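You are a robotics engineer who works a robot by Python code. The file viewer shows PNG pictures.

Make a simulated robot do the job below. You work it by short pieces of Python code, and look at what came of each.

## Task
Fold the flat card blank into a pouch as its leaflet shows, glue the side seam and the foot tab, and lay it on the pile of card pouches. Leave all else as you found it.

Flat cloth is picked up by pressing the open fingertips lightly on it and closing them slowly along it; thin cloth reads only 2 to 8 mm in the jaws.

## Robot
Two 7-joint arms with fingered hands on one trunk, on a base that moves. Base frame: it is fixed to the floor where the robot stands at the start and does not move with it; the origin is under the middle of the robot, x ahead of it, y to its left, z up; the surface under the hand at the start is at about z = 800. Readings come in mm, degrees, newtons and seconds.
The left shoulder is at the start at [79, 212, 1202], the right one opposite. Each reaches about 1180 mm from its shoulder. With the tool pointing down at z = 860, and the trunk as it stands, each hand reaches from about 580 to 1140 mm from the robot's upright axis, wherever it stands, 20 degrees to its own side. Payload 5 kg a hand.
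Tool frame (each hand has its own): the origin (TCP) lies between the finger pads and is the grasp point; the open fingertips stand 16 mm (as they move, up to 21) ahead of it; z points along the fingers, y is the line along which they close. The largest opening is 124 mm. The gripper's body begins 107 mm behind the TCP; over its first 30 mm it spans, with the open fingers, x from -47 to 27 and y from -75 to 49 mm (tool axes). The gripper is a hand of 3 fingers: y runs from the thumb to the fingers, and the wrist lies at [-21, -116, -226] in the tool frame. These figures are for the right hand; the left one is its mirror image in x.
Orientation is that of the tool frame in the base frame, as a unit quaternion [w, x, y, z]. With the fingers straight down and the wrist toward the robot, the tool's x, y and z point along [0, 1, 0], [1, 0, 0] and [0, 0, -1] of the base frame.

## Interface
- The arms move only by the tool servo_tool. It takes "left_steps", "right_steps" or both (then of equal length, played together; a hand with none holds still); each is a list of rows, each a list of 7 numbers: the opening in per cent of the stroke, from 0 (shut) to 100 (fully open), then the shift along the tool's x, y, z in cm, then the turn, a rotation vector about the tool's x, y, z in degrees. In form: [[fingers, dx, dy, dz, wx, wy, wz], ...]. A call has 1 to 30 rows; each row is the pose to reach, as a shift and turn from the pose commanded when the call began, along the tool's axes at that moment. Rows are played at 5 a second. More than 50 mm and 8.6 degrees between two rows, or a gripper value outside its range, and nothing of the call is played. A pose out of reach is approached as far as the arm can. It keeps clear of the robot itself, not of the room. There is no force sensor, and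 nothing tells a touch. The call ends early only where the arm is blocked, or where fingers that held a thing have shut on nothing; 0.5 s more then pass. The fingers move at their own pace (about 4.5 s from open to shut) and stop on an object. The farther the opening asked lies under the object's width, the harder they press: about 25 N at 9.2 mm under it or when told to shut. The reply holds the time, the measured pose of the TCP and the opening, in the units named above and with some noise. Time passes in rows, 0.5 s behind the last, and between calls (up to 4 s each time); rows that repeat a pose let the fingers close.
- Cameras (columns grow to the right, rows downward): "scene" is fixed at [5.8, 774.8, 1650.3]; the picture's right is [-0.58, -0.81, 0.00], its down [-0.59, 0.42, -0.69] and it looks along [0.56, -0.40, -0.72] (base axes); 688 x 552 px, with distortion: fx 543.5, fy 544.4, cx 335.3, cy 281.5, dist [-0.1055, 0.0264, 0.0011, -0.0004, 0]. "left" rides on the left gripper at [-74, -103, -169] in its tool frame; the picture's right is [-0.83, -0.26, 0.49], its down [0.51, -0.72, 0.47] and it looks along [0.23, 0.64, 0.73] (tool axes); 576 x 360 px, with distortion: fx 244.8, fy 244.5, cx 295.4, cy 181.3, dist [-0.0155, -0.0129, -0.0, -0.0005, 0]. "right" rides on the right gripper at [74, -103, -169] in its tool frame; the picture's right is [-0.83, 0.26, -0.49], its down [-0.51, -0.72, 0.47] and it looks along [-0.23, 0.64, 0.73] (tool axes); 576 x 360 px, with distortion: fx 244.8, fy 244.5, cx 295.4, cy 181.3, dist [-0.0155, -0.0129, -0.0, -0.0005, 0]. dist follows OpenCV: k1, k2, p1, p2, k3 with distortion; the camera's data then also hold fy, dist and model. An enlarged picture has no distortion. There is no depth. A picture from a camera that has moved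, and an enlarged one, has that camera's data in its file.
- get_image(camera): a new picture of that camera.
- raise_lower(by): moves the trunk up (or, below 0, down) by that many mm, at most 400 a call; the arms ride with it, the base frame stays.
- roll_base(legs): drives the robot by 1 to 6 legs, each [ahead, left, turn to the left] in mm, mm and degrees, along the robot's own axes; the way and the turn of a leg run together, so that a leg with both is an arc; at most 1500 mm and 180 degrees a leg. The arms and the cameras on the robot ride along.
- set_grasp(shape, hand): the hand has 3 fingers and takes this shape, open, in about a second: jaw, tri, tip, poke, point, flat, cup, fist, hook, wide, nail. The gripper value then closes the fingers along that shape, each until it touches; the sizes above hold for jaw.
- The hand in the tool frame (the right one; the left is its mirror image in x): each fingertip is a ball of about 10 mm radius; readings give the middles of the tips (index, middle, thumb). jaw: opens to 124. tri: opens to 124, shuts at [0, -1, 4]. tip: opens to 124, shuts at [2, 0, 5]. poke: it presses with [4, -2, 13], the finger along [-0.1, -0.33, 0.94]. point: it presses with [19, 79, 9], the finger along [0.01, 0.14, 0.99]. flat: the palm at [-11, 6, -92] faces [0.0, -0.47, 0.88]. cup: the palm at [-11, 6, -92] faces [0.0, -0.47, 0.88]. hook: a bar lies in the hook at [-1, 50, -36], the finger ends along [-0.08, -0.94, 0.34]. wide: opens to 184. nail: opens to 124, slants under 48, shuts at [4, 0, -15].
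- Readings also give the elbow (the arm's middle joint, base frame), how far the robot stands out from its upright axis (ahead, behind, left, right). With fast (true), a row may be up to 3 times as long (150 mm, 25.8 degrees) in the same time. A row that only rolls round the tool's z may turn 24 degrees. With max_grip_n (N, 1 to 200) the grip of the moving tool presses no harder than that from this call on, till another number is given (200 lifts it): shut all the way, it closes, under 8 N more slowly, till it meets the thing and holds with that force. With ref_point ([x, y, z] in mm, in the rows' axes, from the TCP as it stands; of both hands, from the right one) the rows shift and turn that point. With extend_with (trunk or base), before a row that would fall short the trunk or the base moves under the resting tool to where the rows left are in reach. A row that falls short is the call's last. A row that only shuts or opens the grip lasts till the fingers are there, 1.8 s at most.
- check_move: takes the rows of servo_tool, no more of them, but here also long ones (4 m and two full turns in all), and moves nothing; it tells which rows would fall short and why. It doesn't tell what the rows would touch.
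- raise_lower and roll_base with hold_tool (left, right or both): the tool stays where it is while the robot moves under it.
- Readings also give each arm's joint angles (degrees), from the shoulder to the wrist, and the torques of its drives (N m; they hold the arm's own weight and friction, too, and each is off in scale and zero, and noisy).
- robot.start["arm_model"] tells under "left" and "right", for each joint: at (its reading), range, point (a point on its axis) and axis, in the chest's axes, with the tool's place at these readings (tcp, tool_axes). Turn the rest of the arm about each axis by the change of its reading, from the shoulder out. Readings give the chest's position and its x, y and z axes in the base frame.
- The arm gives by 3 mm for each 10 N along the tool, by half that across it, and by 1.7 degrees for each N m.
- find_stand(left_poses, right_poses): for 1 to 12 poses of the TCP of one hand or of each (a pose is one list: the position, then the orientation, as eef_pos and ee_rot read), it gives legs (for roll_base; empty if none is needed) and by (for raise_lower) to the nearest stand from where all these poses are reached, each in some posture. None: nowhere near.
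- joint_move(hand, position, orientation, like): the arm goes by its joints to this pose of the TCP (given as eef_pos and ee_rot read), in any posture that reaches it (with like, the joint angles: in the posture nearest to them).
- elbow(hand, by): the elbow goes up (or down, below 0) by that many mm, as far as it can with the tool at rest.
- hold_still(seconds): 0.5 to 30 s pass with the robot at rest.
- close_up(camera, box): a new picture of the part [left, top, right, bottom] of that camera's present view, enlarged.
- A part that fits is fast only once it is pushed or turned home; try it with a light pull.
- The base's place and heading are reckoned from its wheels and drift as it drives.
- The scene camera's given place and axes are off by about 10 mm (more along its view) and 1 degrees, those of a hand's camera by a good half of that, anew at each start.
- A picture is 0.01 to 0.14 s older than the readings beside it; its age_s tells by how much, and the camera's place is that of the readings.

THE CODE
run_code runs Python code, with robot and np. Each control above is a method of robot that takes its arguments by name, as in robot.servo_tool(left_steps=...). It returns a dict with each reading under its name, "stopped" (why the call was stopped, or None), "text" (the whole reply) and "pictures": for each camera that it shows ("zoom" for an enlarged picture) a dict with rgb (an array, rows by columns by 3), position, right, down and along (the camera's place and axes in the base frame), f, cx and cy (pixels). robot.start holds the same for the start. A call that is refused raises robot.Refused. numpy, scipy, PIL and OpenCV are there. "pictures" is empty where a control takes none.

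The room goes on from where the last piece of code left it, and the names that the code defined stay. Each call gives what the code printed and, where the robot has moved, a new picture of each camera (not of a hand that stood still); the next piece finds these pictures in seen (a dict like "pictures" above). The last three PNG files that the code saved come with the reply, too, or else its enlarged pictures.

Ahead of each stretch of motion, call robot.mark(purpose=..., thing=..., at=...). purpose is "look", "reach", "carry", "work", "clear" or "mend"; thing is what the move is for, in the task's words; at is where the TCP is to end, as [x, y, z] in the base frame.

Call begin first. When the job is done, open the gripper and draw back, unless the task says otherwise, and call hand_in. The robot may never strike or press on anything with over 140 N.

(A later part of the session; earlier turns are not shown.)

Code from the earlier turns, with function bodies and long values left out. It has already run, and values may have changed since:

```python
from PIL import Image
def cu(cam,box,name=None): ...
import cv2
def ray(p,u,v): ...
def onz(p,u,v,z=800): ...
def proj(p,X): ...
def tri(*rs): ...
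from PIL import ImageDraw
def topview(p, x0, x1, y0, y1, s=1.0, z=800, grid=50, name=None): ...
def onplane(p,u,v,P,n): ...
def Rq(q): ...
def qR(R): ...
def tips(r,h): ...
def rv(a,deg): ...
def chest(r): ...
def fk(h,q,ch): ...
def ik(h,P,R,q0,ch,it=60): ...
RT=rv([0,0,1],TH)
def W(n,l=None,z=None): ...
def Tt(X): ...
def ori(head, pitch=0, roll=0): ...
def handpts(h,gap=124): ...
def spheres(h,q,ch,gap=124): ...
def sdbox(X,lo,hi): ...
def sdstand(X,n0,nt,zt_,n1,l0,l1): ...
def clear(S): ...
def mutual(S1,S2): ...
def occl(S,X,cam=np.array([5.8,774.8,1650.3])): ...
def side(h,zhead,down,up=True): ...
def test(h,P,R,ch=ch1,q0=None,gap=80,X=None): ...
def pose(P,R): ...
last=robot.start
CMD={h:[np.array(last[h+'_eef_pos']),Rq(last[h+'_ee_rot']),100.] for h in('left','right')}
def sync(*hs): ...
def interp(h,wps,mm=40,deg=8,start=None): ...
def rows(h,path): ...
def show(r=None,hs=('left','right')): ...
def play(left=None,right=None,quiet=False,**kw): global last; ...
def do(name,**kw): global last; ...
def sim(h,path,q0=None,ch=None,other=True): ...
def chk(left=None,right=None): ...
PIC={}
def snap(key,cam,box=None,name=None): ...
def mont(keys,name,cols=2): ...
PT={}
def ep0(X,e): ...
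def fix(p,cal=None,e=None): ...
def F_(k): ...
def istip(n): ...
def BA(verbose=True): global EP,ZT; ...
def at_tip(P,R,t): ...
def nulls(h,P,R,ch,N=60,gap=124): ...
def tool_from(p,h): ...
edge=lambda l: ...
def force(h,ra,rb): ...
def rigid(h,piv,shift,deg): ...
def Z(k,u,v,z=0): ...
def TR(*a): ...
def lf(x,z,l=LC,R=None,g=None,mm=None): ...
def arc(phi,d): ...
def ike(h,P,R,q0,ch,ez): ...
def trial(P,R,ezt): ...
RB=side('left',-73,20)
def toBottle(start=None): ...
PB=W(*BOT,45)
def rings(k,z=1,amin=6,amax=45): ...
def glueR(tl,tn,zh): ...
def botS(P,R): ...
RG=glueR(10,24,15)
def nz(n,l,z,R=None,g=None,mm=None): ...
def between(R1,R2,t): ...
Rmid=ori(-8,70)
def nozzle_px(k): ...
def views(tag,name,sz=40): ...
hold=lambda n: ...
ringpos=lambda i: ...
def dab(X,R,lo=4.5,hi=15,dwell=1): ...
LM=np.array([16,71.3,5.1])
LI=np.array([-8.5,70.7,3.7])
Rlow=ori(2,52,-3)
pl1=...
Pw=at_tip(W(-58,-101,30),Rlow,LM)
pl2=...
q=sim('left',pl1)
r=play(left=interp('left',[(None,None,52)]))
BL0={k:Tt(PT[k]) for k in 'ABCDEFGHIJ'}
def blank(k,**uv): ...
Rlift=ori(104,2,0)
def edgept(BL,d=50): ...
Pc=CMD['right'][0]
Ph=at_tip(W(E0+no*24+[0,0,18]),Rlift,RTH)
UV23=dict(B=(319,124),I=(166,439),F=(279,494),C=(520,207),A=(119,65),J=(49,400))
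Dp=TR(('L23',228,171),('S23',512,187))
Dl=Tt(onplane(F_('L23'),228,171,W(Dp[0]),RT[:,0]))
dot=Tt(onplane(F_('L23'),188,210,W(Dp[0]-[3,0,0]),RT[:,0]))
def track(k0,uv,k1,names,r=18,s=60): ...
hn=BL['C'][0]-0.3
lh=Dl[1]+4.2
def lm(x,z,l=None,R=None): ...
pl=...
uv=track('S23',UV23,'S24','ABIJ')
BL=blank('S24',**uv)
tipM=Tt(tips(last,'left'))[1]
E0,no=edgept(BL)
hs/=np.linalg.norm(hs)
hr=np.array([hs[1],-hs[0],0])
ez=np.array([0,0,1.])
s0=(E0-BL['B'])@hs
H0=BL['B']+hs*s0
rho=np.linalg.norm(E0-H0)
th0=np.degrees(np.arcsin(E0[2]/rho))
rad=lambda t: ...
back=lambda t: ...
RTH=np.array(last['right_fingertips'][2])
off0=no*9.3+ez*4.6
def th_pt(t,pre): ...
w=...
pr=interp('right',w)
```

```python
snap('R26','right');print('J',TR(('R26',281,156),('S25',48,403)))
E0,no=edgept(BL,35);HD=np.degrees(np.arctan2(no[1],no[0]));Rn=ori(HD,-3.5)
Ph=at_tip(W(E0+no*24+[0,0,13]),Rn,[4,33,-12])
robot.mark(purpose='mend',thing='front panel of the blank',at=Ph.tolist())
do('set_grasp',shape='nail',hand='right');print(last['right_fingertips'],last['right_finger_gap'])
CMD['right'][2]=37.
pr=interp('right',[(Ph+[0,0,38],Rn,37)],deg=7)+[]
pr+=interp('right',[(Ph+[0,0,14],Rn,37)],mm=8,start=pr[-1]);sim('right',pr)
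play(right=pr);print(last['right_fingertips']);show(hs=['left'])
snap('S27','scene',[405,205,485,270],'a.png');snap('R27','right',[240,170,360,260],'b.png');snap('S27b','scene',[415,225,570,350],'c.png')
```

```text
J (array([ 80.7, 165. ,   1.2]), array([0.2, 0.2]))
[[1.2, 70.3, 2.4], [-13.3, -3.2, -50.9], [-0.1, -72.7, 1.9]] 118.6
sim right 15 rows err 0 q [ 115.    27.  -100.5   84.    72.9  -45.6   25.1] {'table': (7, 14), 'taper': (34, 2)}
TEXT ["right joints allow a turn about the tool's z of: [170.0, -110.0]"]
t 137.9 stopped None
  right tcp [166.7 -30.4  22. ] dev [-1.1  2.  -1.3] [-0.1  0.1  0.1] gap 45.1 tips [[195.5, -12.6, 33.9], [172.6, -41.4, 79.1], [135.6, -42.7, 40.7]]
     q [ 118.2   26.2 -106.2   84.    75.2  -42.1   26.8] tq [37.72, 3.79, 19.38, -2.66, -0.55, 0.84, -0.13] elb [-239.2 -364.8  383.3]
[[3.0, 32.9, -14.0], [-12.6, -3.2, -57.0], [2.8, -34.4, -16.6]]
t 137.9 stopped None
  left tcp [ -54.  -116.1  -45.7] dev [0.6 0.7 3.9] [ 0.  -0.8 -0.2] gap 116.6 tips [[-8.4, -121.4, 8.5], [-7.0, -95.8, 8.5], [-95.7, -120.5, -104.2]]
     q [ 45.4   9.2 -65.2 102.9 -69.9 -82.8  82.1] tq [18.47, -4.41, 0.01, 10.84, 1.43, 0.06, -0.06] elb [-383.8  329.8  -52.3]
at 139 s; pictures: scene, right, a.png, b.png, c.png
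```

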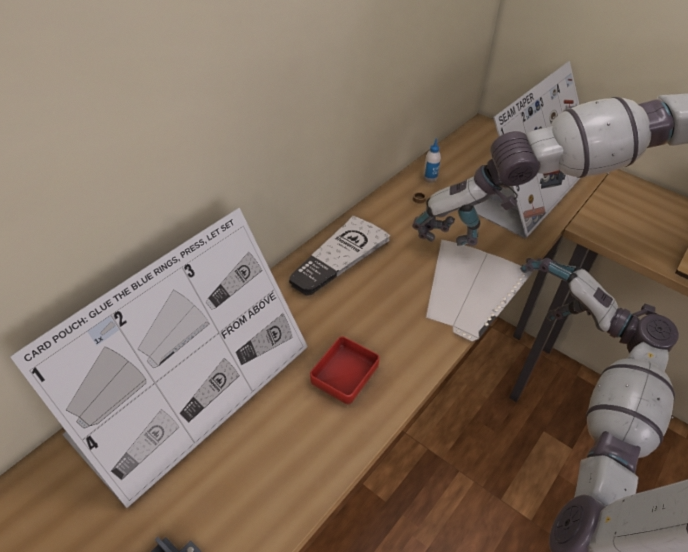

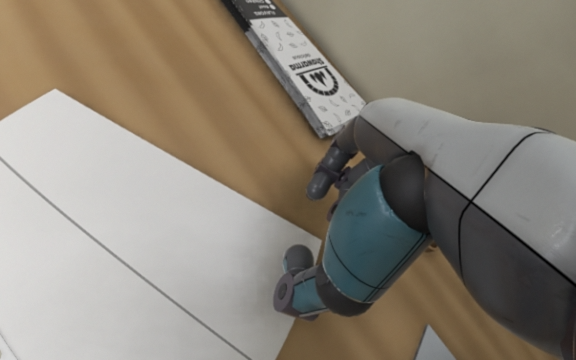

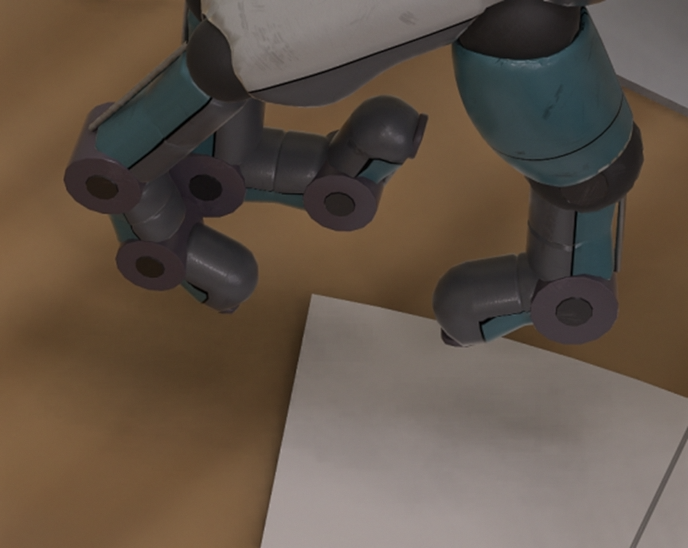

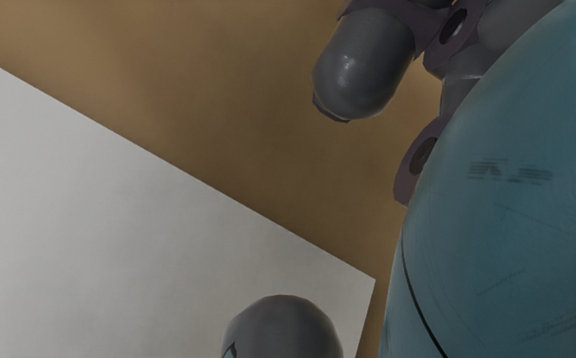

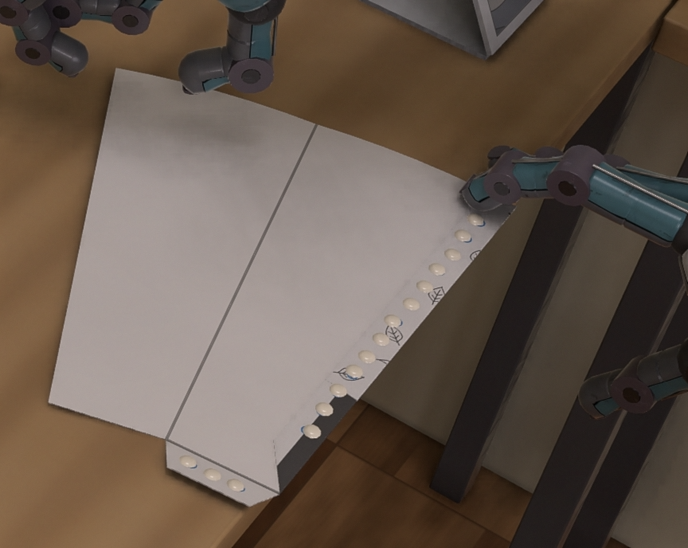

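```python
Ap=TR(('R27',376,279),('S27',312,294));print('A',Ap,BL['A'])
RN=np.array(last['right_fingertips'][0]);s0=(E0-BL['B'])@hs;H0=BL['B']+hs*s0;rho=np.linalg.norm(E0-H0)
Rn=ori(HD,-5);Eg=np.r_[E0[:2],0]
def ix(X,R=None,mm=None):
    R=Rn if R is None else R;w=(at_tip(W(X),R,RN),R,None);return w+(mm,) if mm else w
def notch(t,pre):
    psi=min(0.5*max(t-1,0),20);o=no*(4.5*np.cos(np.radians(psi))-9*np.sin(np.radians(psi)))+ez*(4.5*np.sin(np.radians(psi))+9*np.cos(np.radians(psi)))
    return ix(H0+rad(t)*(rho-pre)+o,ori(HD,-5+psi))
robot.mark(purpose='work',thing='front panel of the blank',at=notch(100,7)[0].tolist())
play(right=interp('right',[ix(Eg+no*17+ez*15,mm=10),ix(Eg+no*14+ez*10.3),ix(Eg+no*9+ez*10),ix(Eg+no*4+ez*10),ix(Eg+no*1+ez*10),ix(Eg-no*1+ez*10)]));print(last['right_fingertips'])
snap('S28','scene',[415,215,465,255],'a.png')
play(right=interp('right',[notch(t,p) for t,p in[(2.5,5.7),(4.5,6),(7,6.2),(10,6.4),(14,6.6)]]));print(last['right_fingertips'])
snap('S29','scene',[415,225,570,350],'b.png');uv=track('S27b',dict(A=(115,68),J=(48,403),I=(166,439),B=(315,123)),'S29','ABIJ');print(uv)
if 'J' in uv and 'I' in uv and (uv['J'][1]-uv['I'][1])<-36-10:
    play(right=interp('right',[notch(t,6.6+(t-14)*.02) for t in(19,25,32,40,48,56,64,72,80,88,95,100)]));print(last['right_fingertips']);show(hs=['left'])
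    snap('S30','scene',[415,195,570,350],'c.png')
else: snap('R29','right',[240,170,360,260],'c.png')
```

```text
A (array([190.3, -58. ,   1.7]), array([0.2, 0.2])) [190.2 -55.9   6.6]
TEXT ["right joints allow a turn about the tool's z of: [180.0, -120.0]"]
t 141.0 stopped None
  right tcp [145.3 -41.8   0. ] dev [0.6 1.  1.1] [ 0.  -0.1  0. ] gap 46.3 tips [[177.3, -22.5, 11.5], [152.4, -52.3, 57.1], [114.6, -53.9, 19.5]]
     q [ 117.7   27.9 -107.7   86.5   73.6  -41.7   28.4] tq [35.31, 3.17, 17.13, -2.07, 0.19, -0.32, -0.4] elb [-245.9 -379.4  376.8]
[[3.0, 36.1, -14.7], [-12.6, -3.2, -57.0], [2.8, -34.4, -16.6]]
TEXT ["right joints allow a turn about the tool's z of: [160.0, -170.0]"]
t 143.0 stopped None
  right tcp [142.6 -40.9  19.8] dev [1.6 1.4 2.2] [ 0.  -0.4  0.2] gap 44.2 tips [[170.3, -22.8, 35.4], [143.7, -54.3, 76.7], [110.1, -54.1, 35.3]]
     q [ 117.3   31.5 -106.2   91.8   65.4  -37.8   34.4] tq [32.06, 3.67, 16.45, -0.37, 0.11, -0.44, -0.01] elb [-268.  -406.9  374.3]
[[3.8, 33.4, -14.5], [-12.6, -3.2, -57.0], [2.8, -34.4, -16.6]]
{'B': (345, 133), 'I': (176, 442), 'J': (64, 392)}
TEXT ["right joints allow a turn about the tool's z of: [130.0, -20.0]"]
t 146.5 stopped None
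  right tcp [ 36.7 -65.9  80. ] dev [-1.   2.   0.1] [ 0.2 -0.3  0.1] gap 45.1 tips [[60.3, -51.2, 103.1], [26.1, -85.4, 134.1], [1.9, -80.2, 86.9]]
     q [ 114.1   49.2 -100.4  116.3   40.4  -36.9   52.1] tq [28.92, 2.9, 19.62, 0.13, -0.79, 0.64, -0.12] elb [-380.3 -496.5  359.6]
[[2.7, 32.8, -15.0], [-12.6, -3.2, -57.0], [2.8, -34.4, -16.6]]
t 146.5 stopped None
  left tcp [ -55.  -117.5  -46.6] dev [-0.3 -0.7  3. ] [ 0.  -0.8 -0.2] gap 117.0 tips [[-7.5, -122.5, 8.8], [-7.7, -97.1, 6.9], [-96.6, -121.8, -105.1]]
     q [ 45.5   9.1 -65.3 103.2 -70.1 -83.   81.9] tq [21.73, -4.05, 1.65, 11.45, 0.79, -0.12, 0.12] elb [-384.9  332.4  -53.2]
at 147 s; pictures: scene, right, a.png, b.png, c.png
```

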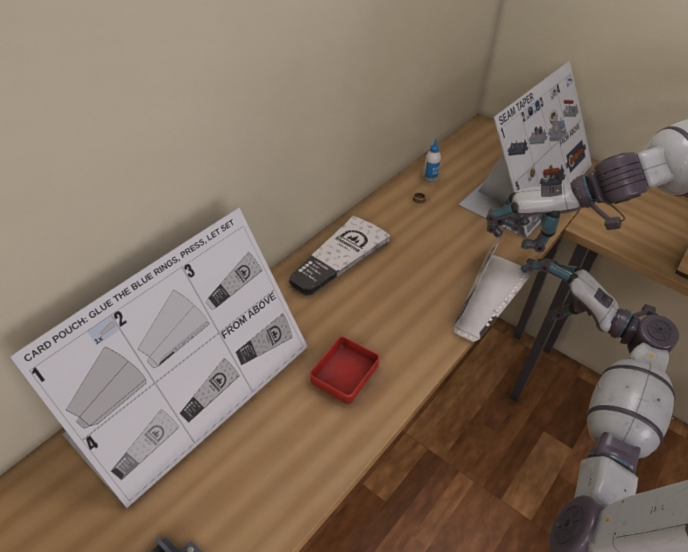

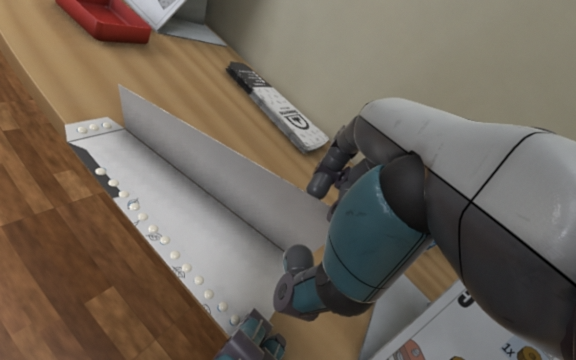

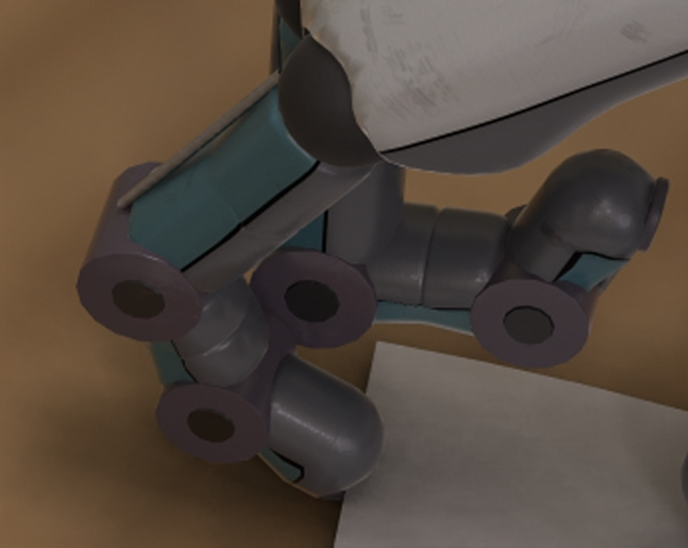

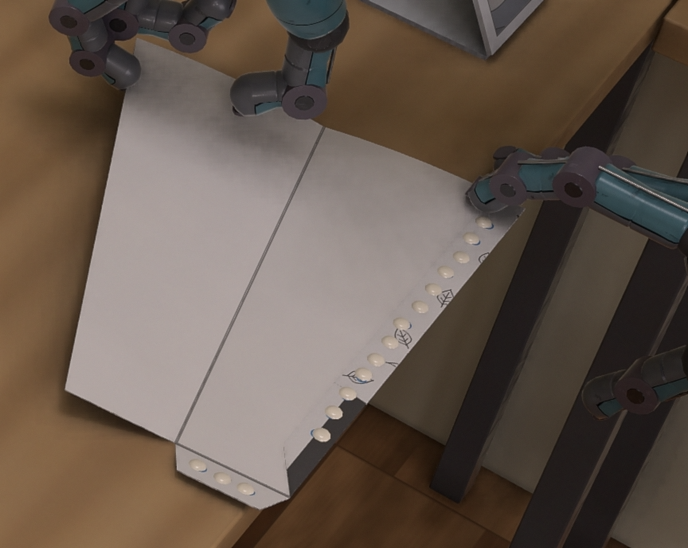

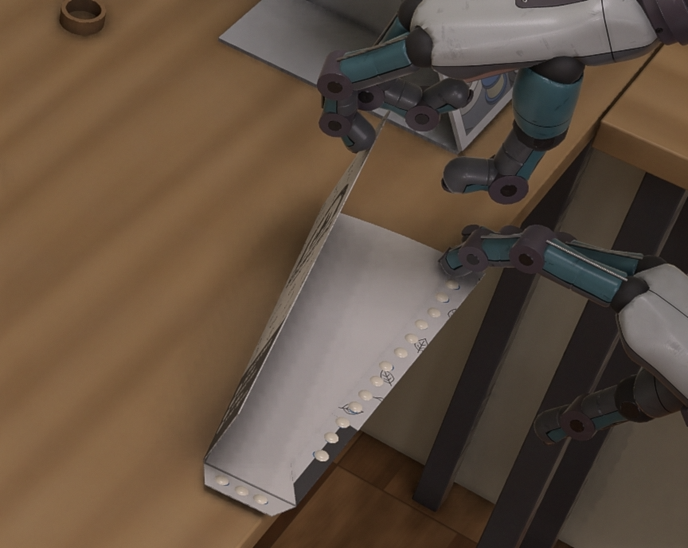

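```python
BL=blank('S30',B=(342,212),I=(205,464),F=(296,503))
hs=BL['I']-BL['B'];hs[2]=0;hs/=np.linalg.norm(hs);hr=np.array([hs[1],-hs[0],0]);HH=np.degrees(np.arctan2(hs[1],hs[0]));H0=BL['B']+hs*42;print(HH)
RTH=np.array([0,-72,2.1])
def pan(t,rho,mm=None):
    roll=min(180-t,14) if t<180 else 0
    if t<140: roll=14*max(0,t-100)/40
    R=ori(HH+3.5,0,roll)@rv([0,1,0],-1.0)@rv([1,0,0],-0.9);w=(at_tip(W(H0+rad(t)*rho+back(t)*11.5),R,RTH),R,100);return w+(mm,) if mm else w
Rh=pan(90,90)[1];Ph=at_tip(W(H0+hr*14+ez*127),Rh,RTH)
pr=interp('right',[(CMD['right'][0]+RT@(hr*8+ez*10),None,37),(CMD['right'][0]+RT@(hr*16+ez*32),between(CMD['right'][1],Rh,.1),42),(Ph,Rh,100)],deg=8.3)
pr2=interp('right',[pan(87,92,20)]+[pan(t,r_) for t,r_ in[(97,92),(107,91),(117,88),(127,82),(136,73),(144,63),(151,53),(157,45),(161,42),(165,42),(168,42)]],start=pr[-1])
q=sim('right',pr);sim('right',pr2,q0=q)
robot.mark(purpose='work',thing='front panel of the blank',at=pr2[-1][0].tolist())
play(right=pr,quiet=True);do('set_grasp',shape='jaw',hand='right');show(hs=['right'])
p=fix(snap('S31','scene',[415,195,570,350],'a.png'));px=proj(p,[W(BL['B']+hs*225+rad(t)*50) for t in(72,55,40,25)]).round().astype(int);col=np.array([p['rgb'][v,u] for u,v in px],float);print(px.tolist(),col.tolist())
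if (col[:,0]>1.4*col[:,2]).all():
    play(right=pr2);show(hs=['left']);print(last['right_fingertips'])
    snap('S32','scene',[440,240,560,345],'b.png');snap('R32','right',[60,90,360,360],'c.png')
```

```text
blank rot 1.71 res 2.6 {'A': [178.2, -65.7, 6.6], 'B': [73.8, -99.0, 0.0], 'C': [-36.4, -109.0, 0.0], 'F': [-32.5, 137.8, 0.1], 'I': [24.4, 143.4, 0.2], 'J': [78.3, 160.5, 4.1]}
101.51809149461418
sim right 11 rows err 0 q [121.   26.3 -97.5  82.2 127.7 -67.2 -72.3] {'table': (69, 0), 'sideobj': (21, 0), 'other': (49, 0)}
sim right 13 rows err 0 q [ 114.7   25.1 -102.1   80.1  128.6  -69.8  -71.4] {'table': (7, 12), 'taper': (50, 6), 'other': (28, 12)}
TEXT ["right joints allow a turn about the tool's z of: [60.0, -120.0]"]
t 151.2 stopped None
  right tcp [ 59.8  15.5 129.9] dev [-0.6  1.1 -0.3] [0.3 0.1 0. ] gap 113.2 tips [[34.8, 78.0, 126.7], [59.9, 79.6, 127.1], [78.3, -54.3, 126.8]]
     q [119.9  26.5 -95.9  82.4 126.4 -67.8 -71.7] tq [36.22, 1.44, 20.56, -3.84, 1.41, 0.04, -0.16] elb [-236.9 -366.2  397. ]
[[209, 372], [185, 371], [168, 375], [153, 383]] [[151.0, 141.0, 138.0], [164.0, 153.0, 149.0], [168.0, 156.0, 153.0], [171.0, 160.0, 157.0]]
at 151 s; pictures: scene, right, a.png
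```

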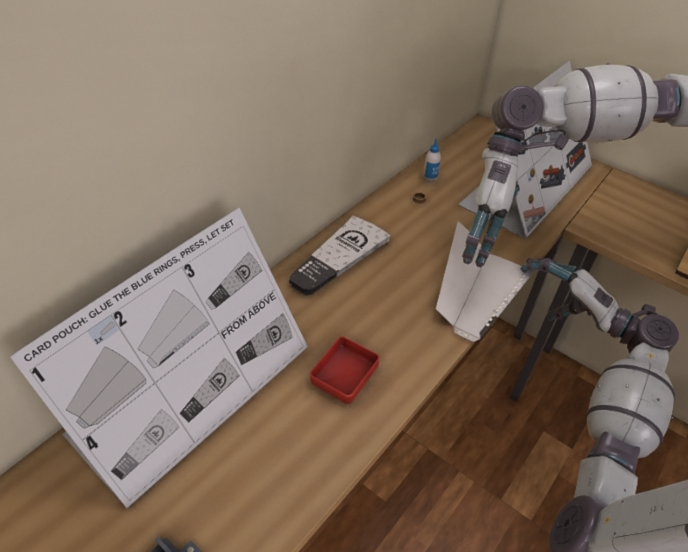

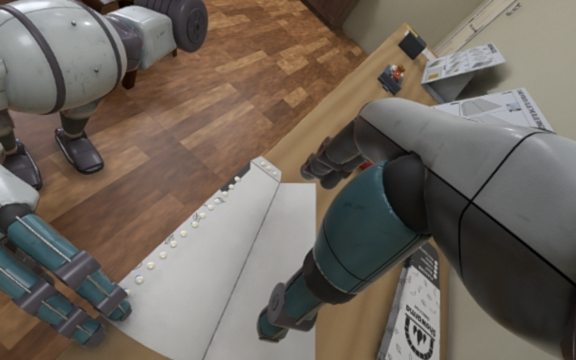

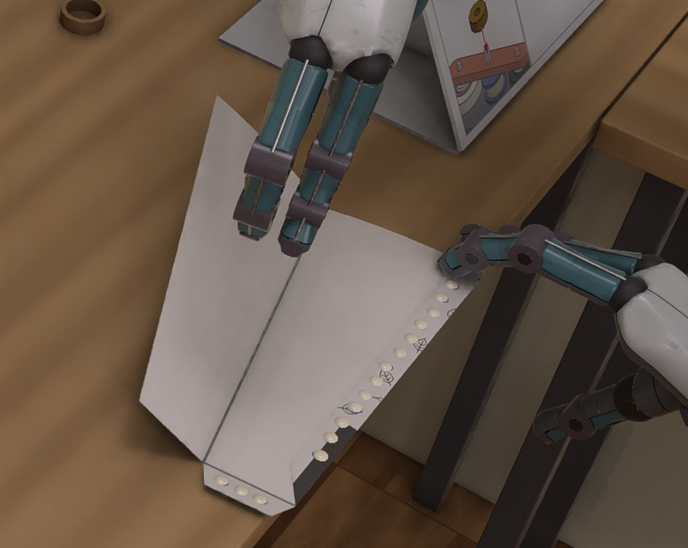

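```python
BL=blank('S31',C=(476,275),I=(205,464),F=(296,503))
hs=BL['I']-BL['B'];hs[2]=0;hs/=np.linalg.norm(hs);hr=np.array([hs[1],-hs[0],0]);HH=np.degrees(np.arctan2(hs[1],hs[0]));H0=BL['B']+hs*44
Aq=Tt(onplane(F_('S31'),217,96,W(BL['B']+hs*12),RT@hs));t0=np.degrees(np.arctan2(Aq[2],(Aq-BL['B'])@hr));print(HH,Aq,t0,np.hypot(Aq[2],(Aq-BL['B'])@hr),(Z('S31',300,257)-BL['B'])@hr);assert 25<t0<60
def edg(t,out=11,dz=-9,mm=None):
    w=(at_tip(W(H0+rad(t)*102+hr*out+ez*dz),Rh,RTH),Rh,100);return w+(mm,) if mm else w
pr2=interp('right',[edg(t0,26,35,mm=36),edg(t0,24,-10,mm=24),edg(t0,12,-11)]+[edg(t,11,-11) for t in np.linspace(t0+5,84,6)]+[pan(t,r_) for t,r_ in[(95,91),(106,91),(117,88),(127,82),(136,73),(144,63),(151,53),(157,45),(161,42),(165,42),(168,42)]])
sim('right',pr2)
robot.mark(purpose='work',thing='front panel of the blank',at=pr2[-1][0].tolist())
play(right=pr2);show(hs=['left']);print(last['right_fingertips'])
snap('S32','scene',[440,240,560,345],'b.png');snap('R32','right',[60,90,360,360],'c.png');snap('L32','left',[150,110,330,300],'a.png')
```

```text
blank rot 5.13 res 4.2 {'A': [190.5, -52.5, 6.6], 'B': [88.3, -92.0, 0.0], 'C': [-21.0, -108.5, 0.0], 'F': [-31.9, 138.1, 0.1], 'I': [24.6, 147.1, 0.2], 'J': [77.3, 167.4, 4.1]}
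104.93906164699447 [161.  -60.2  73.8] 43.26141526950072 107.6313358837771 -3.3367751844547895
sim right 23 rows err 0 q [ 113.6   23.1 -100.3   77.2  127.7  -73.4  -73.9] {'table': (7, 22), 'taper': (42, 4), 'other': (39, 22)}
TEXT ["right joints allow a turn about the tool's z of: [240.0, -110.0]"]
t 156.6 stopped None
  right tcp [18.9 10.2 30.7] dev [1.5 1.2 7.5] [ 1.7  0.4 -0.4] gap 116.7 tips [[-12.6, 74.8, 32.5], [10.0, 83.5, 27.3], [41.4, -59.1, 25.4]]
     q [113.1  23.3 -99.2  76.6 128.8 -73.8 -74.6] tq [29.57, 1.44, 9.48, -1.65, -1.33, -0.91, -0.14] elb [-228.2 -347.2  340.9]
t 156.6 stopped None
  left tcp [ -55.1 -117.   -45.8] dev [-0.4 -0.2  3.8] [ 0.1 -0.9 -0.1] gap 117.0 tips [[-7.7, -122.0, 9.7], [-8.4, -96.0, 7.1], [-96.6, -121.4, -104.4]]
     q [ 45.5   9.2 -65.3 103.1 -70.1 -82.9  82. ] tq [21.8, -4.49, 0.99, 11.04, 0.96, -0.07, 0.05] elb [-383.5  331.1  -54.1]
[[9.7, 71.1, 3.4], [-15.0, 72.2, 4.0], [-0.4, -73.1, 1.9]]
at 158 s; pictures: scene, right, b.png, c.png, a.png
```

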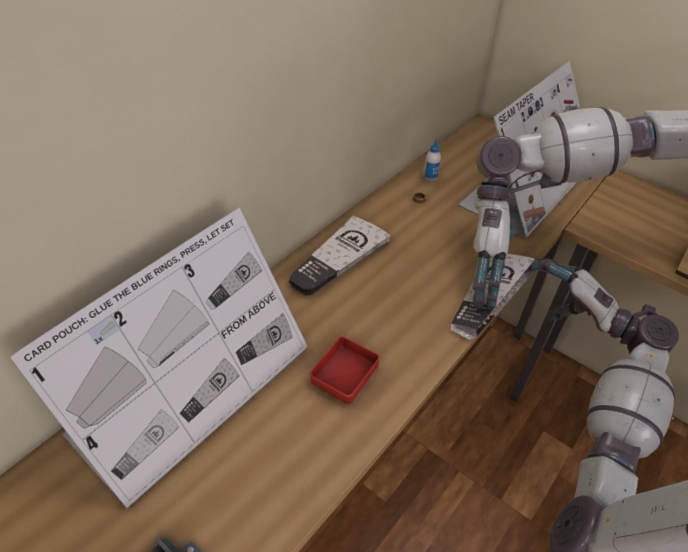

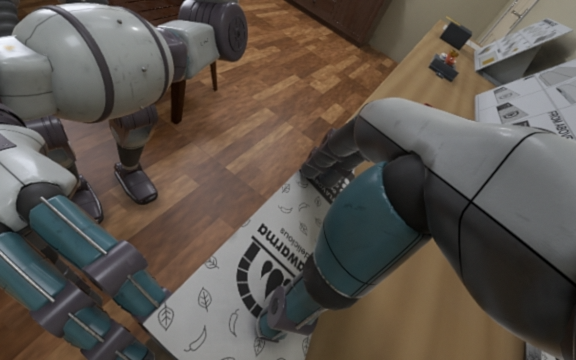

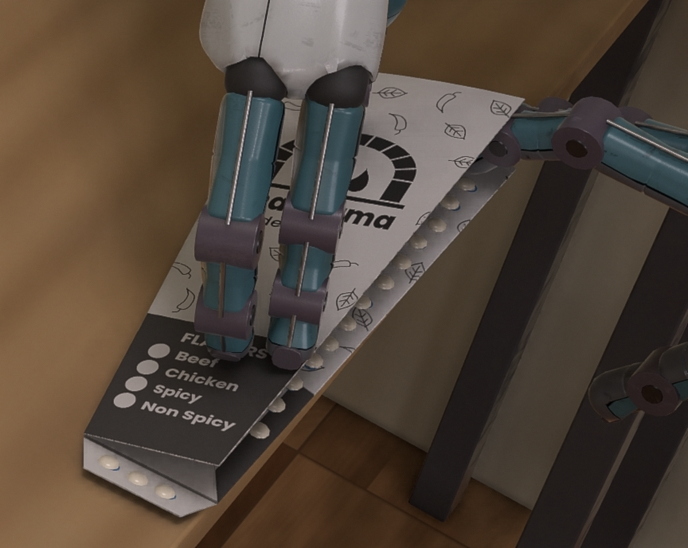

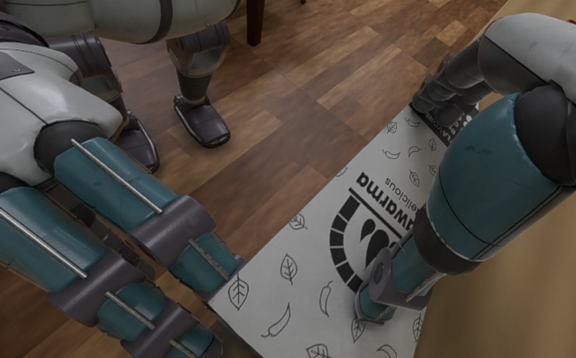

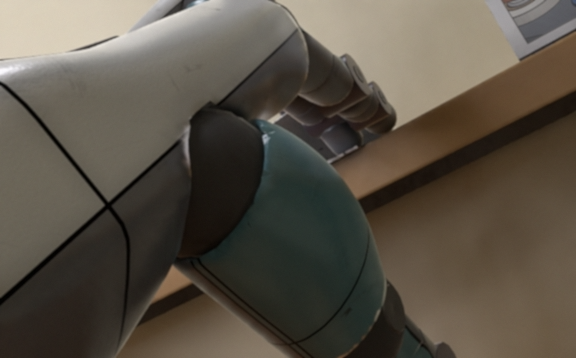

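```python
hn=-26
pl=interp('left',[lm(x,z,l) for x,z,l in[(-16,5.5,-97.5),(-12,6.5,-99),(-8,6.5,-100),(-4,6.5,-100.5),(-1,6.5,-101),(2,6.3,-101),(5,6,-101),(9,6,-101),(15,7,-101),(24,10,-101)]])
pr=interp('right',[pan(t,42) for t in(168,168.5,170,172,174,176,178.5,181.5,184.5,186.5)])
robot.mark(purpose='work',thing='side seam',at=pr[-1][0].tolist())
play(left=pl,right=pr);print(last['right_fingertips'])
snap('S33','scene',[440,240,560,345],'a.png');snap('R33','right',[60,90,360,360],'b.png');snap('S33b','scene',[440,305,495,349],'c.png')
```

```text
TEXT ["left joints allow a turn about the tool's z of: [310.0, -120.0]", "right joints allow a turn about the tool's z of: [50.0, -120.0]"]
t 160.2 stopped None
  left tcp [ -95.2 -118.4  -42.8] dev [ 2.1  3.  -0.7] [-1.1  0.   0.4] gap 117.1 tips [[-46.8, -121.9, 12.0], [-48.3, -97.7, 6.8], [-137.6, -124.3, -100.6]]
     q [ 43.1   8.3 -67.1 105.6 -72.1 -85.8  81.2] tq [22.96, -10.43, -0.98, 17.53, -0.81, 1.8, -0.09] elb [-405.7  325.8  -56.4]
  right tcp [14.2 11.1 26.2] dev [ 1.6  3.5 16.3] [4.1 1.4 0.1] gap 116.5 tips [[-14.6, 74.5, 28.8], [6.6, 84.7, 28.8], [37.6, -56.9, 17.0]]
     q [111.2  29.5 -96.8  85.5 125.4 -63.7 -79.3] tq [21.06, 1.45, 2.77, -1.86, -5.46, -0.73, -0.52] elb [-261.8 -389.4  331.2]
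[[7.2, 69.2, 3.6], [-16.1, 72.1, 4.2], [-0.4, -72.5, 2.7]]
at 161 s; pictures: scene, right, left, a.png, b.png, c.png
```

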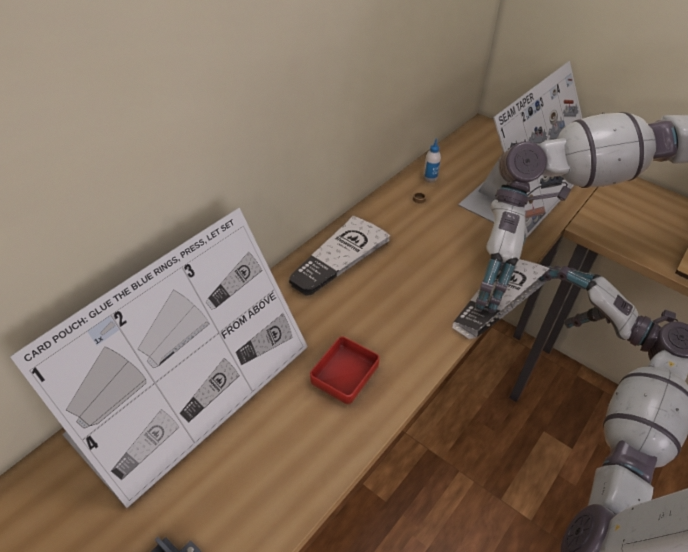

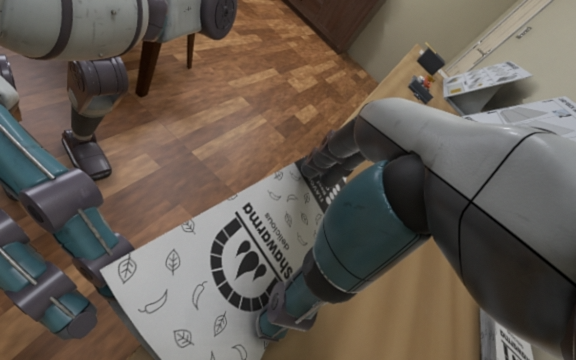

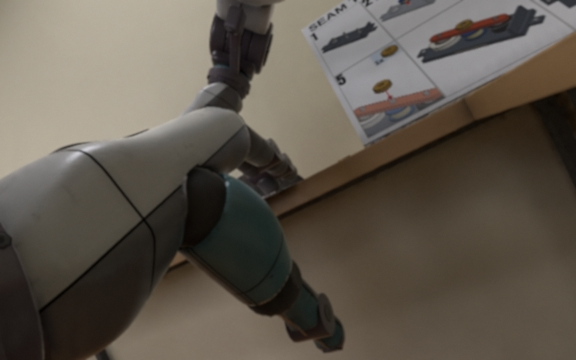

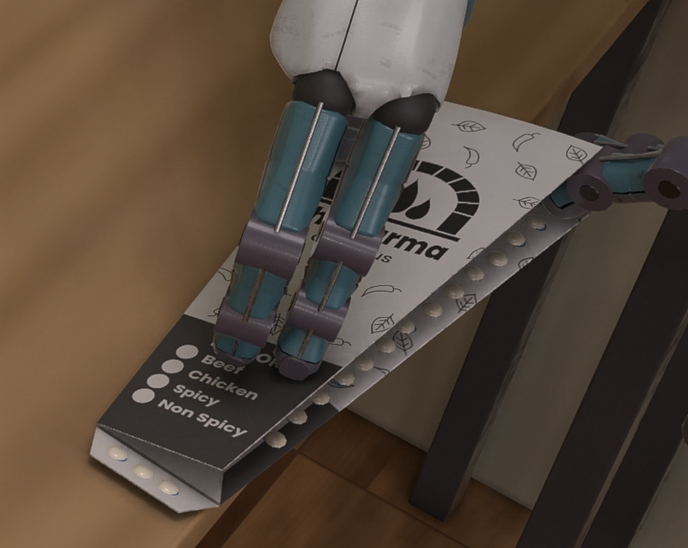

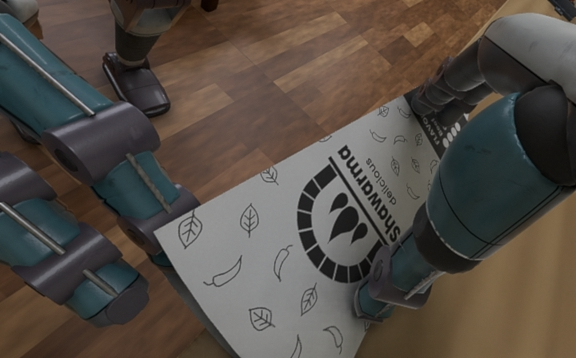

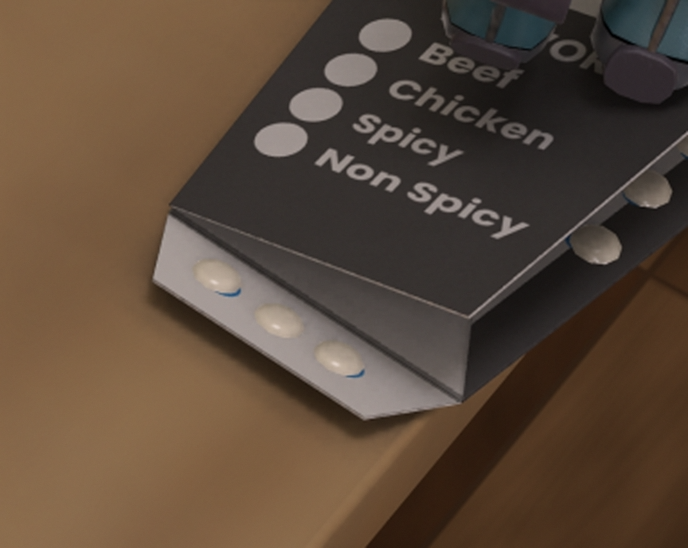

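```python
Aq=TR(('S33',602,146),('R33',154,231));Iq=Z('S33b',172,207);Fq=Z('S33b',462,402);Cq=Z('S33',584,216);print(Aq,Iq,Fq,Cq)
BL=blank('S33',I=(97,427),F=(219,505),C=(584,216))
hs=BL['I']-BL['B'];hs[2]=0;hs/=np.linalg.norm(hs);hr=np.array([hs[1],-hs[0],0]);HH=np.degrees(np.arctan2(hs[1],hs[0]))
tA=np.degrees(np.arctan2(Aq[0][2],(Aq[0]-BL['B'])@hr));cr=Z('R33',396,357);print(HH,tA,np.hypot(Aq[0][2],(Aq[0]-BL['B'])@hr),'crease seen by right cam',cr,(cr-BL['B'])@hr)
assert abs((cr-BL['B'])@hr)<5 and 155<tA<168
H0=BL['B']+hs*28+hr*((cr-BL['B'])@hr)
def pin(t,pt,pf):
    R=ori(HH+5.6,np.degrees((pt-pf)/143),180-t)@rv([0,1,0],-1.0)@rv([1,0,0],-0.9);return (at_tip(W(H0+rad(t)*17+back(t)*11.5-ez*pt),R,RTH),R,100)
pr=interp('right',[(CMD['right'][0]+[0,0,13],between(CMD['right'][1],pin(tA,0,0)[1],.3)),pin(tA,-2,-2)+(9,),pin(tA,3,-1),pin(tA,8.5,0)])
robot.mark(purpose='mend',thing='side seam',at=pr[-1][0].tolist())
pl=interp('left',[lm(24,11.5,-100)])
play(left=pl,right=pr);z0=Tt(tips(last,'right'))[2,2];snap('S34','scene',[440,240,560,345],'a.png')
pl=interp('left',[lm(x,z,-100) for x,z in[(28,11),(32,10.5),(36,10),(40,9),(43,8),(46,7.5),(49,7),(53,7),(59,7),(68,8)]])
pr=interp('right',[pin(tA+d,8.5,0) for d in np.linspace(0.5,7,10)])
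play(left=pl,right=pr);z1=Tt(tips(last,'right'))[2,2];print(z0,z1)
if z0-z1>3: play(right=interp('right',[pin(173,8,1),pin(180,7,3),pin(180,6,7)]))
snap('S35','scene',[440,240,560,345],'b.png');snap('R35','right',[60,90,360,360],'c.png')
```

```text
(array([ -53.9, -105.6,   35.9]), array([0.5, 0.5])) [ 32.2 134.8  -0. ] [-25.2 138.3   0. ] [ -59.4 -102.5    0. ]
blank rot -5.57 res 2.4 {'A': [158.2, -89.0, 6.6], 'B': [50.5, -108.8, 0.0], 'C': [-60.1, -104.8, 0.0], 'F': [-25.0, 139.6, 0.1], 'I': [32.2, 137.9, 0.2], 'J': [87.8, 148.1, 4.1]}
94.23507624083781 160.9110508582615 109.89713280306489 crease seen by right cam [ 69.6 -67.3   0. ] 22.171228708776642
Traceback (most recent call last):
  File "code59", line 6, in <module>
    assert abs((cr-BL['B'])@hr)<5 and 155<tA<168
           ^^^^^^^^^^^^^^^^^^^^^^^^^^^^^^^^^^^^^
AssertionError
at 161 s; pictures: none, as the robot has not moved
```

```python
def overlay(k,lines,pts,name):
    p=F_(k);I=Image.fromarray(p['rgb']);d=ImageDraw.Draw(I)
    for L in lines: d.line([tuple(x) for x in proj(p,[W(x) for x in L])],fill='yellow')
    for X in pts:
        u,v=proj(p,W(X))[0];d.ellipse([u-3,v-3,u+3,v+3],outline='red')
    I.save(name)
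snap('R34','right',[60,90,360,360]);snap('S34','scene',[440,240,560,345]);snap('L34','left',[190,110,330,230])
for k,nm in[('R34','a.png'),('S34','b.png'),('L34','c.png')]: overlay(k,[[BL[n] for n in 'BCFIB']],list(Tt(tips(last,'right')))+list(Tt(tips(last,'left')))+[Aq[0]],nm)
print(Tt(F_('R34')['position']),Tt(F_('R33')['position']))
```

```text
[ -20.  -128.7  179.2] [ -18.9 -126.9  179.3]
at 163 s; pictures: a.png, b.png, c.png
```

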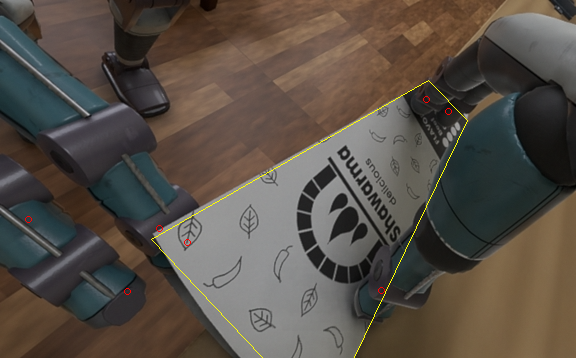

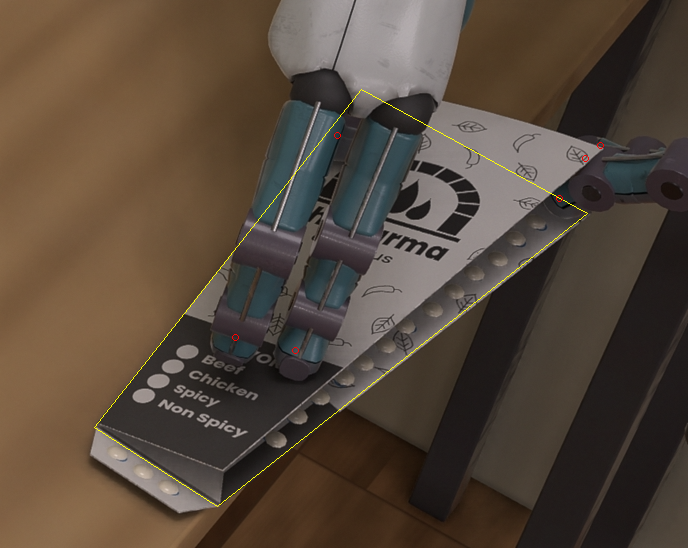

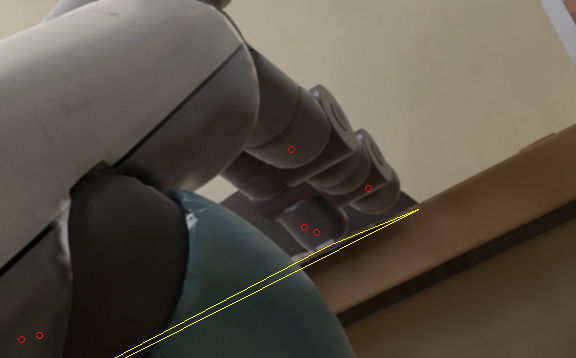

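```python
H0=BL['B']+hs*28
def pin(t,pt,pf):
    R=ori(HH+5.6,np.degrees((pt-pf)/143),180-t)@rv([0,1,0],-1.0)@rv([1,0,0],-0.9);return (at_tip(W(H0+rad(t)*17+back(t)*11.5-ez*pt),R,RTH),R,100)
pr=interp('right',[(CMD['right'][0]+[0,0,13],between(CMD['right'][1],pin(tA,0,0)[1],.3)),pin(tA,-2,-2)+(9,),pin(tA,3,-1),pin(tA,8.5,0)])
robot.mark(purpose='mend',thing='side seam',at=pr[-1][0].tolist())
pl=interp('left',[lm(24,11.5,-100)])
play(left=pl,right=pr);z0=Tt(tips(last,'right'))[2,2];snap('S34','scene',[440,240,560,345],'a.png')
pl=interp('left',[lm(x,z,-100) for x,z in[(28,11),(32,10.5),(36,10),(40,9),(43,8),(46,7.5),(49,7),(53,7),(59,7),(68,8)]])
pr=interp('right',[pin(tA+d,8.5,0) for d in np.linspace(0.5,7,10)])
play(left=pl,right=pr);z1=Tt(tips(last,'right'))[2,2];print(z0,z1)
if z0-z1>3: play(right=interp('right',[pin(173,8,1),pin(180,7,3),pin(180,6,7)]))
snap('S35','scene',[440,240,560,345],'b.png');snap('R35','right',[60,90,360,360],'c.png')
```

```text
TEXT ["left joints allow a turn about the tool's z of: [310.0, -120.0]", "right joints allow a turn about the tool's z of: [240.0, -100.0]"]
t 165.0 stopped None
  left tcp [ -96.9 -119.9  -39.4] dev [0.3 0.5 1.2] [-0.2  0.2 -0.2] gap 117.1 tips [[-50.0, -124.1, 13.5], [-49.8, -99.9, 12.3], [-139.6, -124.5, -97.2]]
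     q [ 43.2   8.4 -67.2 106.3 -71.8 -85.7  79.8] tq [25.1, -7.19, 1.77, 17.19, -1.37, 0.42, 0.08] elb [-404.6  329.3  -63.3]
  right tcp [ 28.6 -10.5  21.4] dev [2.3 0.3 6.3] [-0.9 -0.4  0.3] gap 122.7 tips [[9.0, 56.3, 23.1], [31.0, 61.2, 15.8], [38.2, -83.0, 16.3]]
     q [112.   23.3 -99.7  71.5 132.1 -75.2 -69. ] tq [32.98, 4.28, 11.69, -3.04, -0.39, -0.15, -0.43] elb [-229.7 -346.5  329.7]
TEXT ["left joints allow a turn about the tool's z of: [290.0, -120.0]", "right joints allow a turn about the tool's z of: [60.0, -110.0]"]
t 168.0 stopped None
  left tcp [-141.4 -120.5  -41.2] dev [-0.1 -0.1  2.9] [-0.3  0.1 -0.2] gap 115.8 tips [[-93.7, -124.7, 13.6], [-94.9, -99.5, 12.2], [-184.0, -125.6, -99.2]]
     q [ 40.5   8.1 -70.  107.8 -75.2 -88.   79.7] tq [20.16, -7.61, 0.9, 15.85, -0.93, 0.45, -0.01] elb [-429.2  330.7  -65.9]
  right tcp [ 26.4 -12.7  18. ] dev [ 2.9 -1.6  4.3] [-0.9 -0.3  0.3] gap 115.6 tips [[6.6, 54.1, 18.7], [29.4, 62.0, 13.5], [37.6, -84.8, 12.9]]
     q [ 112.4   26.5 -100.    77.6  129.3  -68.7  -70.7] tq [31.55, 2.79, 13.66, -1.24, 1.01, -0.42, -0.04] elb [-242.8 -367.6  341.7]
16.294796152670187 12.946849757188488
TEXT ["right joints allow a turn about the tool's z of: [40.0, -130.0]"]
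t 169.3 stopped None
  right tcp [ 20.6 -12.1  15.7] dev [ 1.5 -0.9  7.5] [ 0.8 -0.5 -0.2] gap 113.8 tips [[1.1, 54.7, 12.1], [24.6, 62.5, 12.1], [30.9, -80.2, 12.4]]
     q [ 113.5   32.  -100.6   88.9  121.   -56.4  -70.6] tq [28.34, 1.95, 11.11, -1.66, -0.89, -0.58, -0.26] elb [-273.1 -405.3  347.5]
at 170 s; pictures: scene, right, left, a.png, b.png, c.png
```

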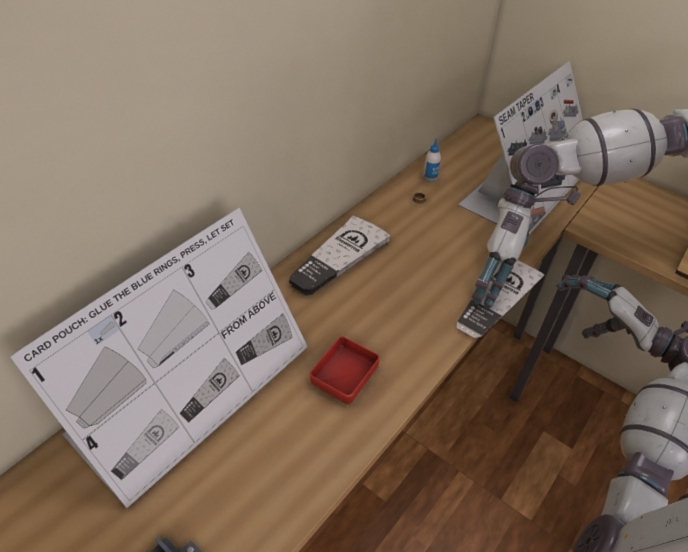

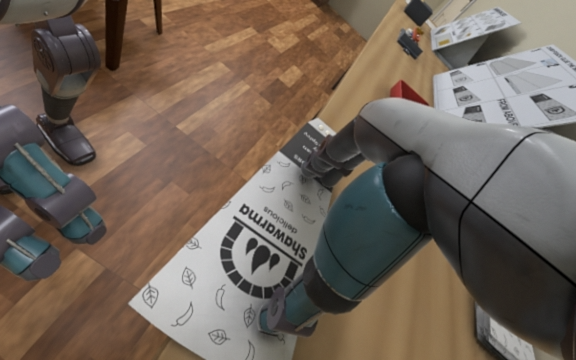

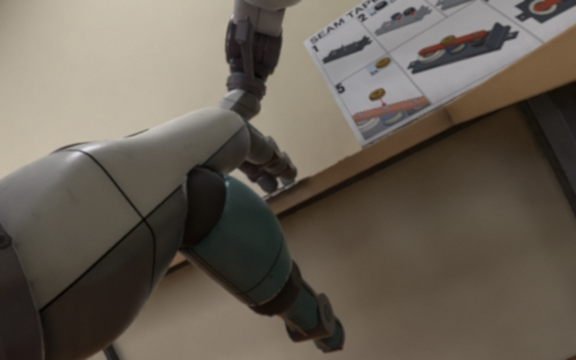

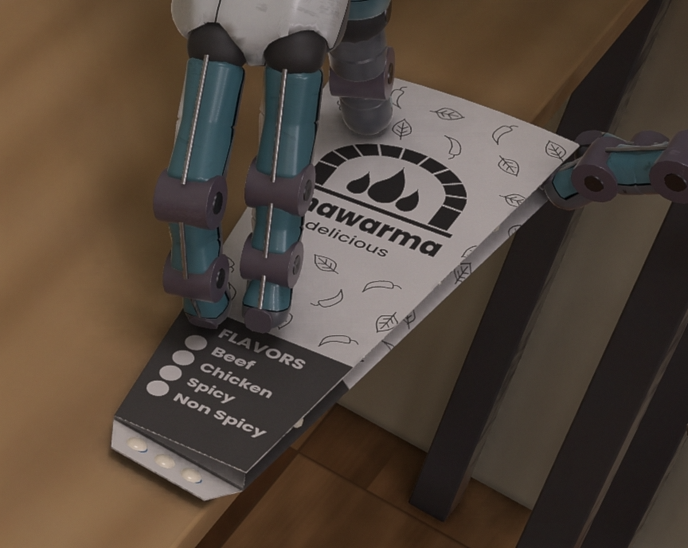

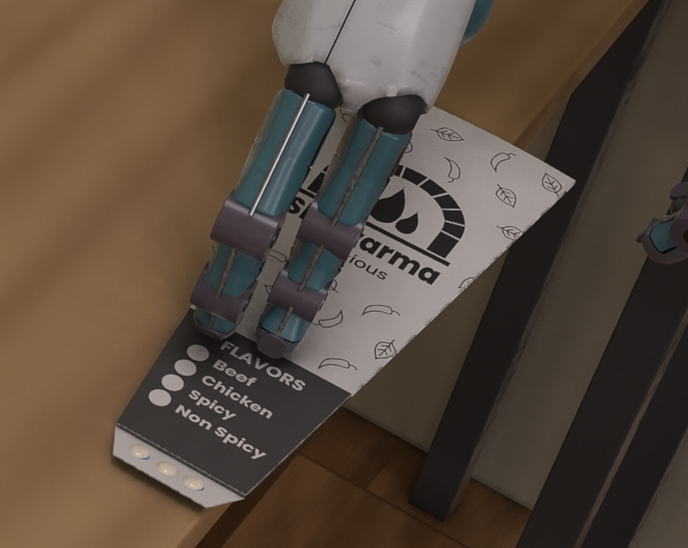

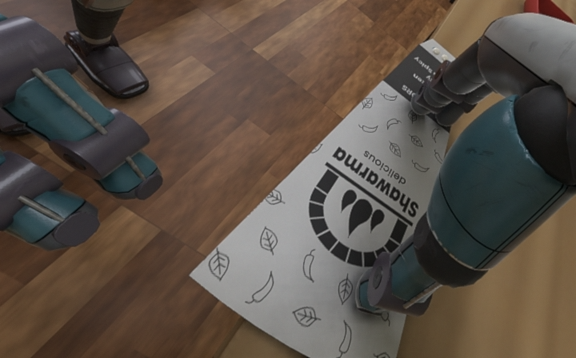

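```python
BL=blank('S35',I=(115,426),F=(245,499),C=(576,181))
piv=np.array([-41,50,0.]);P,R=rigid('right',W(piv),[0,0,0],21.5)
Rz=rv([0,0,1],20.3);C1=piv+Rz@(BL['C']-piv);F1=piv+Rz@(BL['F']-piv);print(C1,F1)
sd=(F1-C1)/np.linalg.norm(F1-C1);sn=np.array([sd[1],-sd[0],0]);Rs_=ori(np.degrees(np.arctan2(sn[1],sn[0])),45)
LF=np.mean(last['left_fingertips'][:2],0);Xs=C1+sd*42+sn*11
def lp(X,R,mm=None):
    w=(at_tip(W(X),R,LF),R,100);return w+(mm,) if mm else w
pr=interp('right',[(P,R)],deg=2.5);pl=interp('left',[lp(Xs-sn*70+ez*30,Rs_,12),lp(Xs-sn*12+ez*28,Rs_,12)])
pl2=interp('left',[lp(Xs+ez*17,Rs_),lp(Xs+ez*9,Rs_),lp(Xs+ez*4,Rs_),lp(Xs+ez*0,Rs_),lp(Xs+ez*0,Rs_)],start=pl[-1]);sim('right',pr);sim('left',pl+pl2);chk(left=pl+pl2)
robot.mark(purpose='work',thing='side seam',at=pl2[-1][0].tolist())
n=max(len(pr),len(pl));play(right=pr,left=pl+[pl[-1]]*(n-len(pl))+pl2)
snap('S36','scene',[450,240,570,355],'a.png');snap('S36b','scene',[455,305,515,353],'b.png');snap('R36','right',[260,95,356,165],'c.png')
```

```text
blank rot -1.15 res 1.6 {'A': [169.4, -85.6, 6.6], 'B': [63.5, -113.7, 0.0], 'C': [-47.0, -118.2, 0.0], 'F': [-30.9, 128.1, 0.1], 'I': [26.3, 130.9, 0.2], 'J': [80.9, 145.3, 4.1]}
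[  11.7 -109.8    0. ] [-58.6 126.8   0.1]
sim right 9 rows err 0 q [112.3  22.5 -99.2  77.  124.5 -72.  -90.1] {'table': (-4, 0), 'taper': (34, 1), 'sideobj': (69, 0)}
sim left 14 rows err 0 q [ 45.3   3.2 -59.3 100.6 -67.4 -94.1  75. ] {'table': (-9, 12), 'side': (48, 3), 'other': (-5, 9)}
every row is in reach
left fingertips at the last pose, as now bent (base frame): [[451.0, -53.0, 801.0], [439.0, -31.0, 800.0], [357.0, -96.0, 700.0]]
TEXT ["left joints allow a turn about the tool's z of: [330.0, -80.0]", "right joints allow a turn about the tool's z of: [60.0, -100.0]"]
t 175.3 stopped None
  left tcp [-40.6 -85.  -41.2] dev [-0.6  0.3  7.1] [-0.  -1.7 -0.1] gap 117.9 tips [[12.0, -78.3, 8.6], [6.8, -54.0, 10.1], [-86.4, -99.3, -95.2]]
     q [ 44.2   2.9 -58.5 101.1 -69.7 -92.8  74.9] tq [16.65, -5.61, -0.48, 8.26, 2.66, -0.03, -0.13] elb [-400.   284.5  -56.2]
  right tcp [37.  17.3 14. ] dev [-0.4  2.2  5.8] [1.2 0.4 0. ] gap 113.7 tips [[-5.8, 72.1, 11.1], [13.1, 88.9, 12.2], [73.5, -42.2, 10.5]]
     q [111.9  22.8 -98.   77.  125.1 -72.6 -90.4] tq [30.81, 2.86, 13.75, -1.87, -1.27, -0.11, -0.11] elb [-225.9 -342.6  330.9]
at 176 s; pictures: scene, right, left, a.png, b.png, c.png
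```

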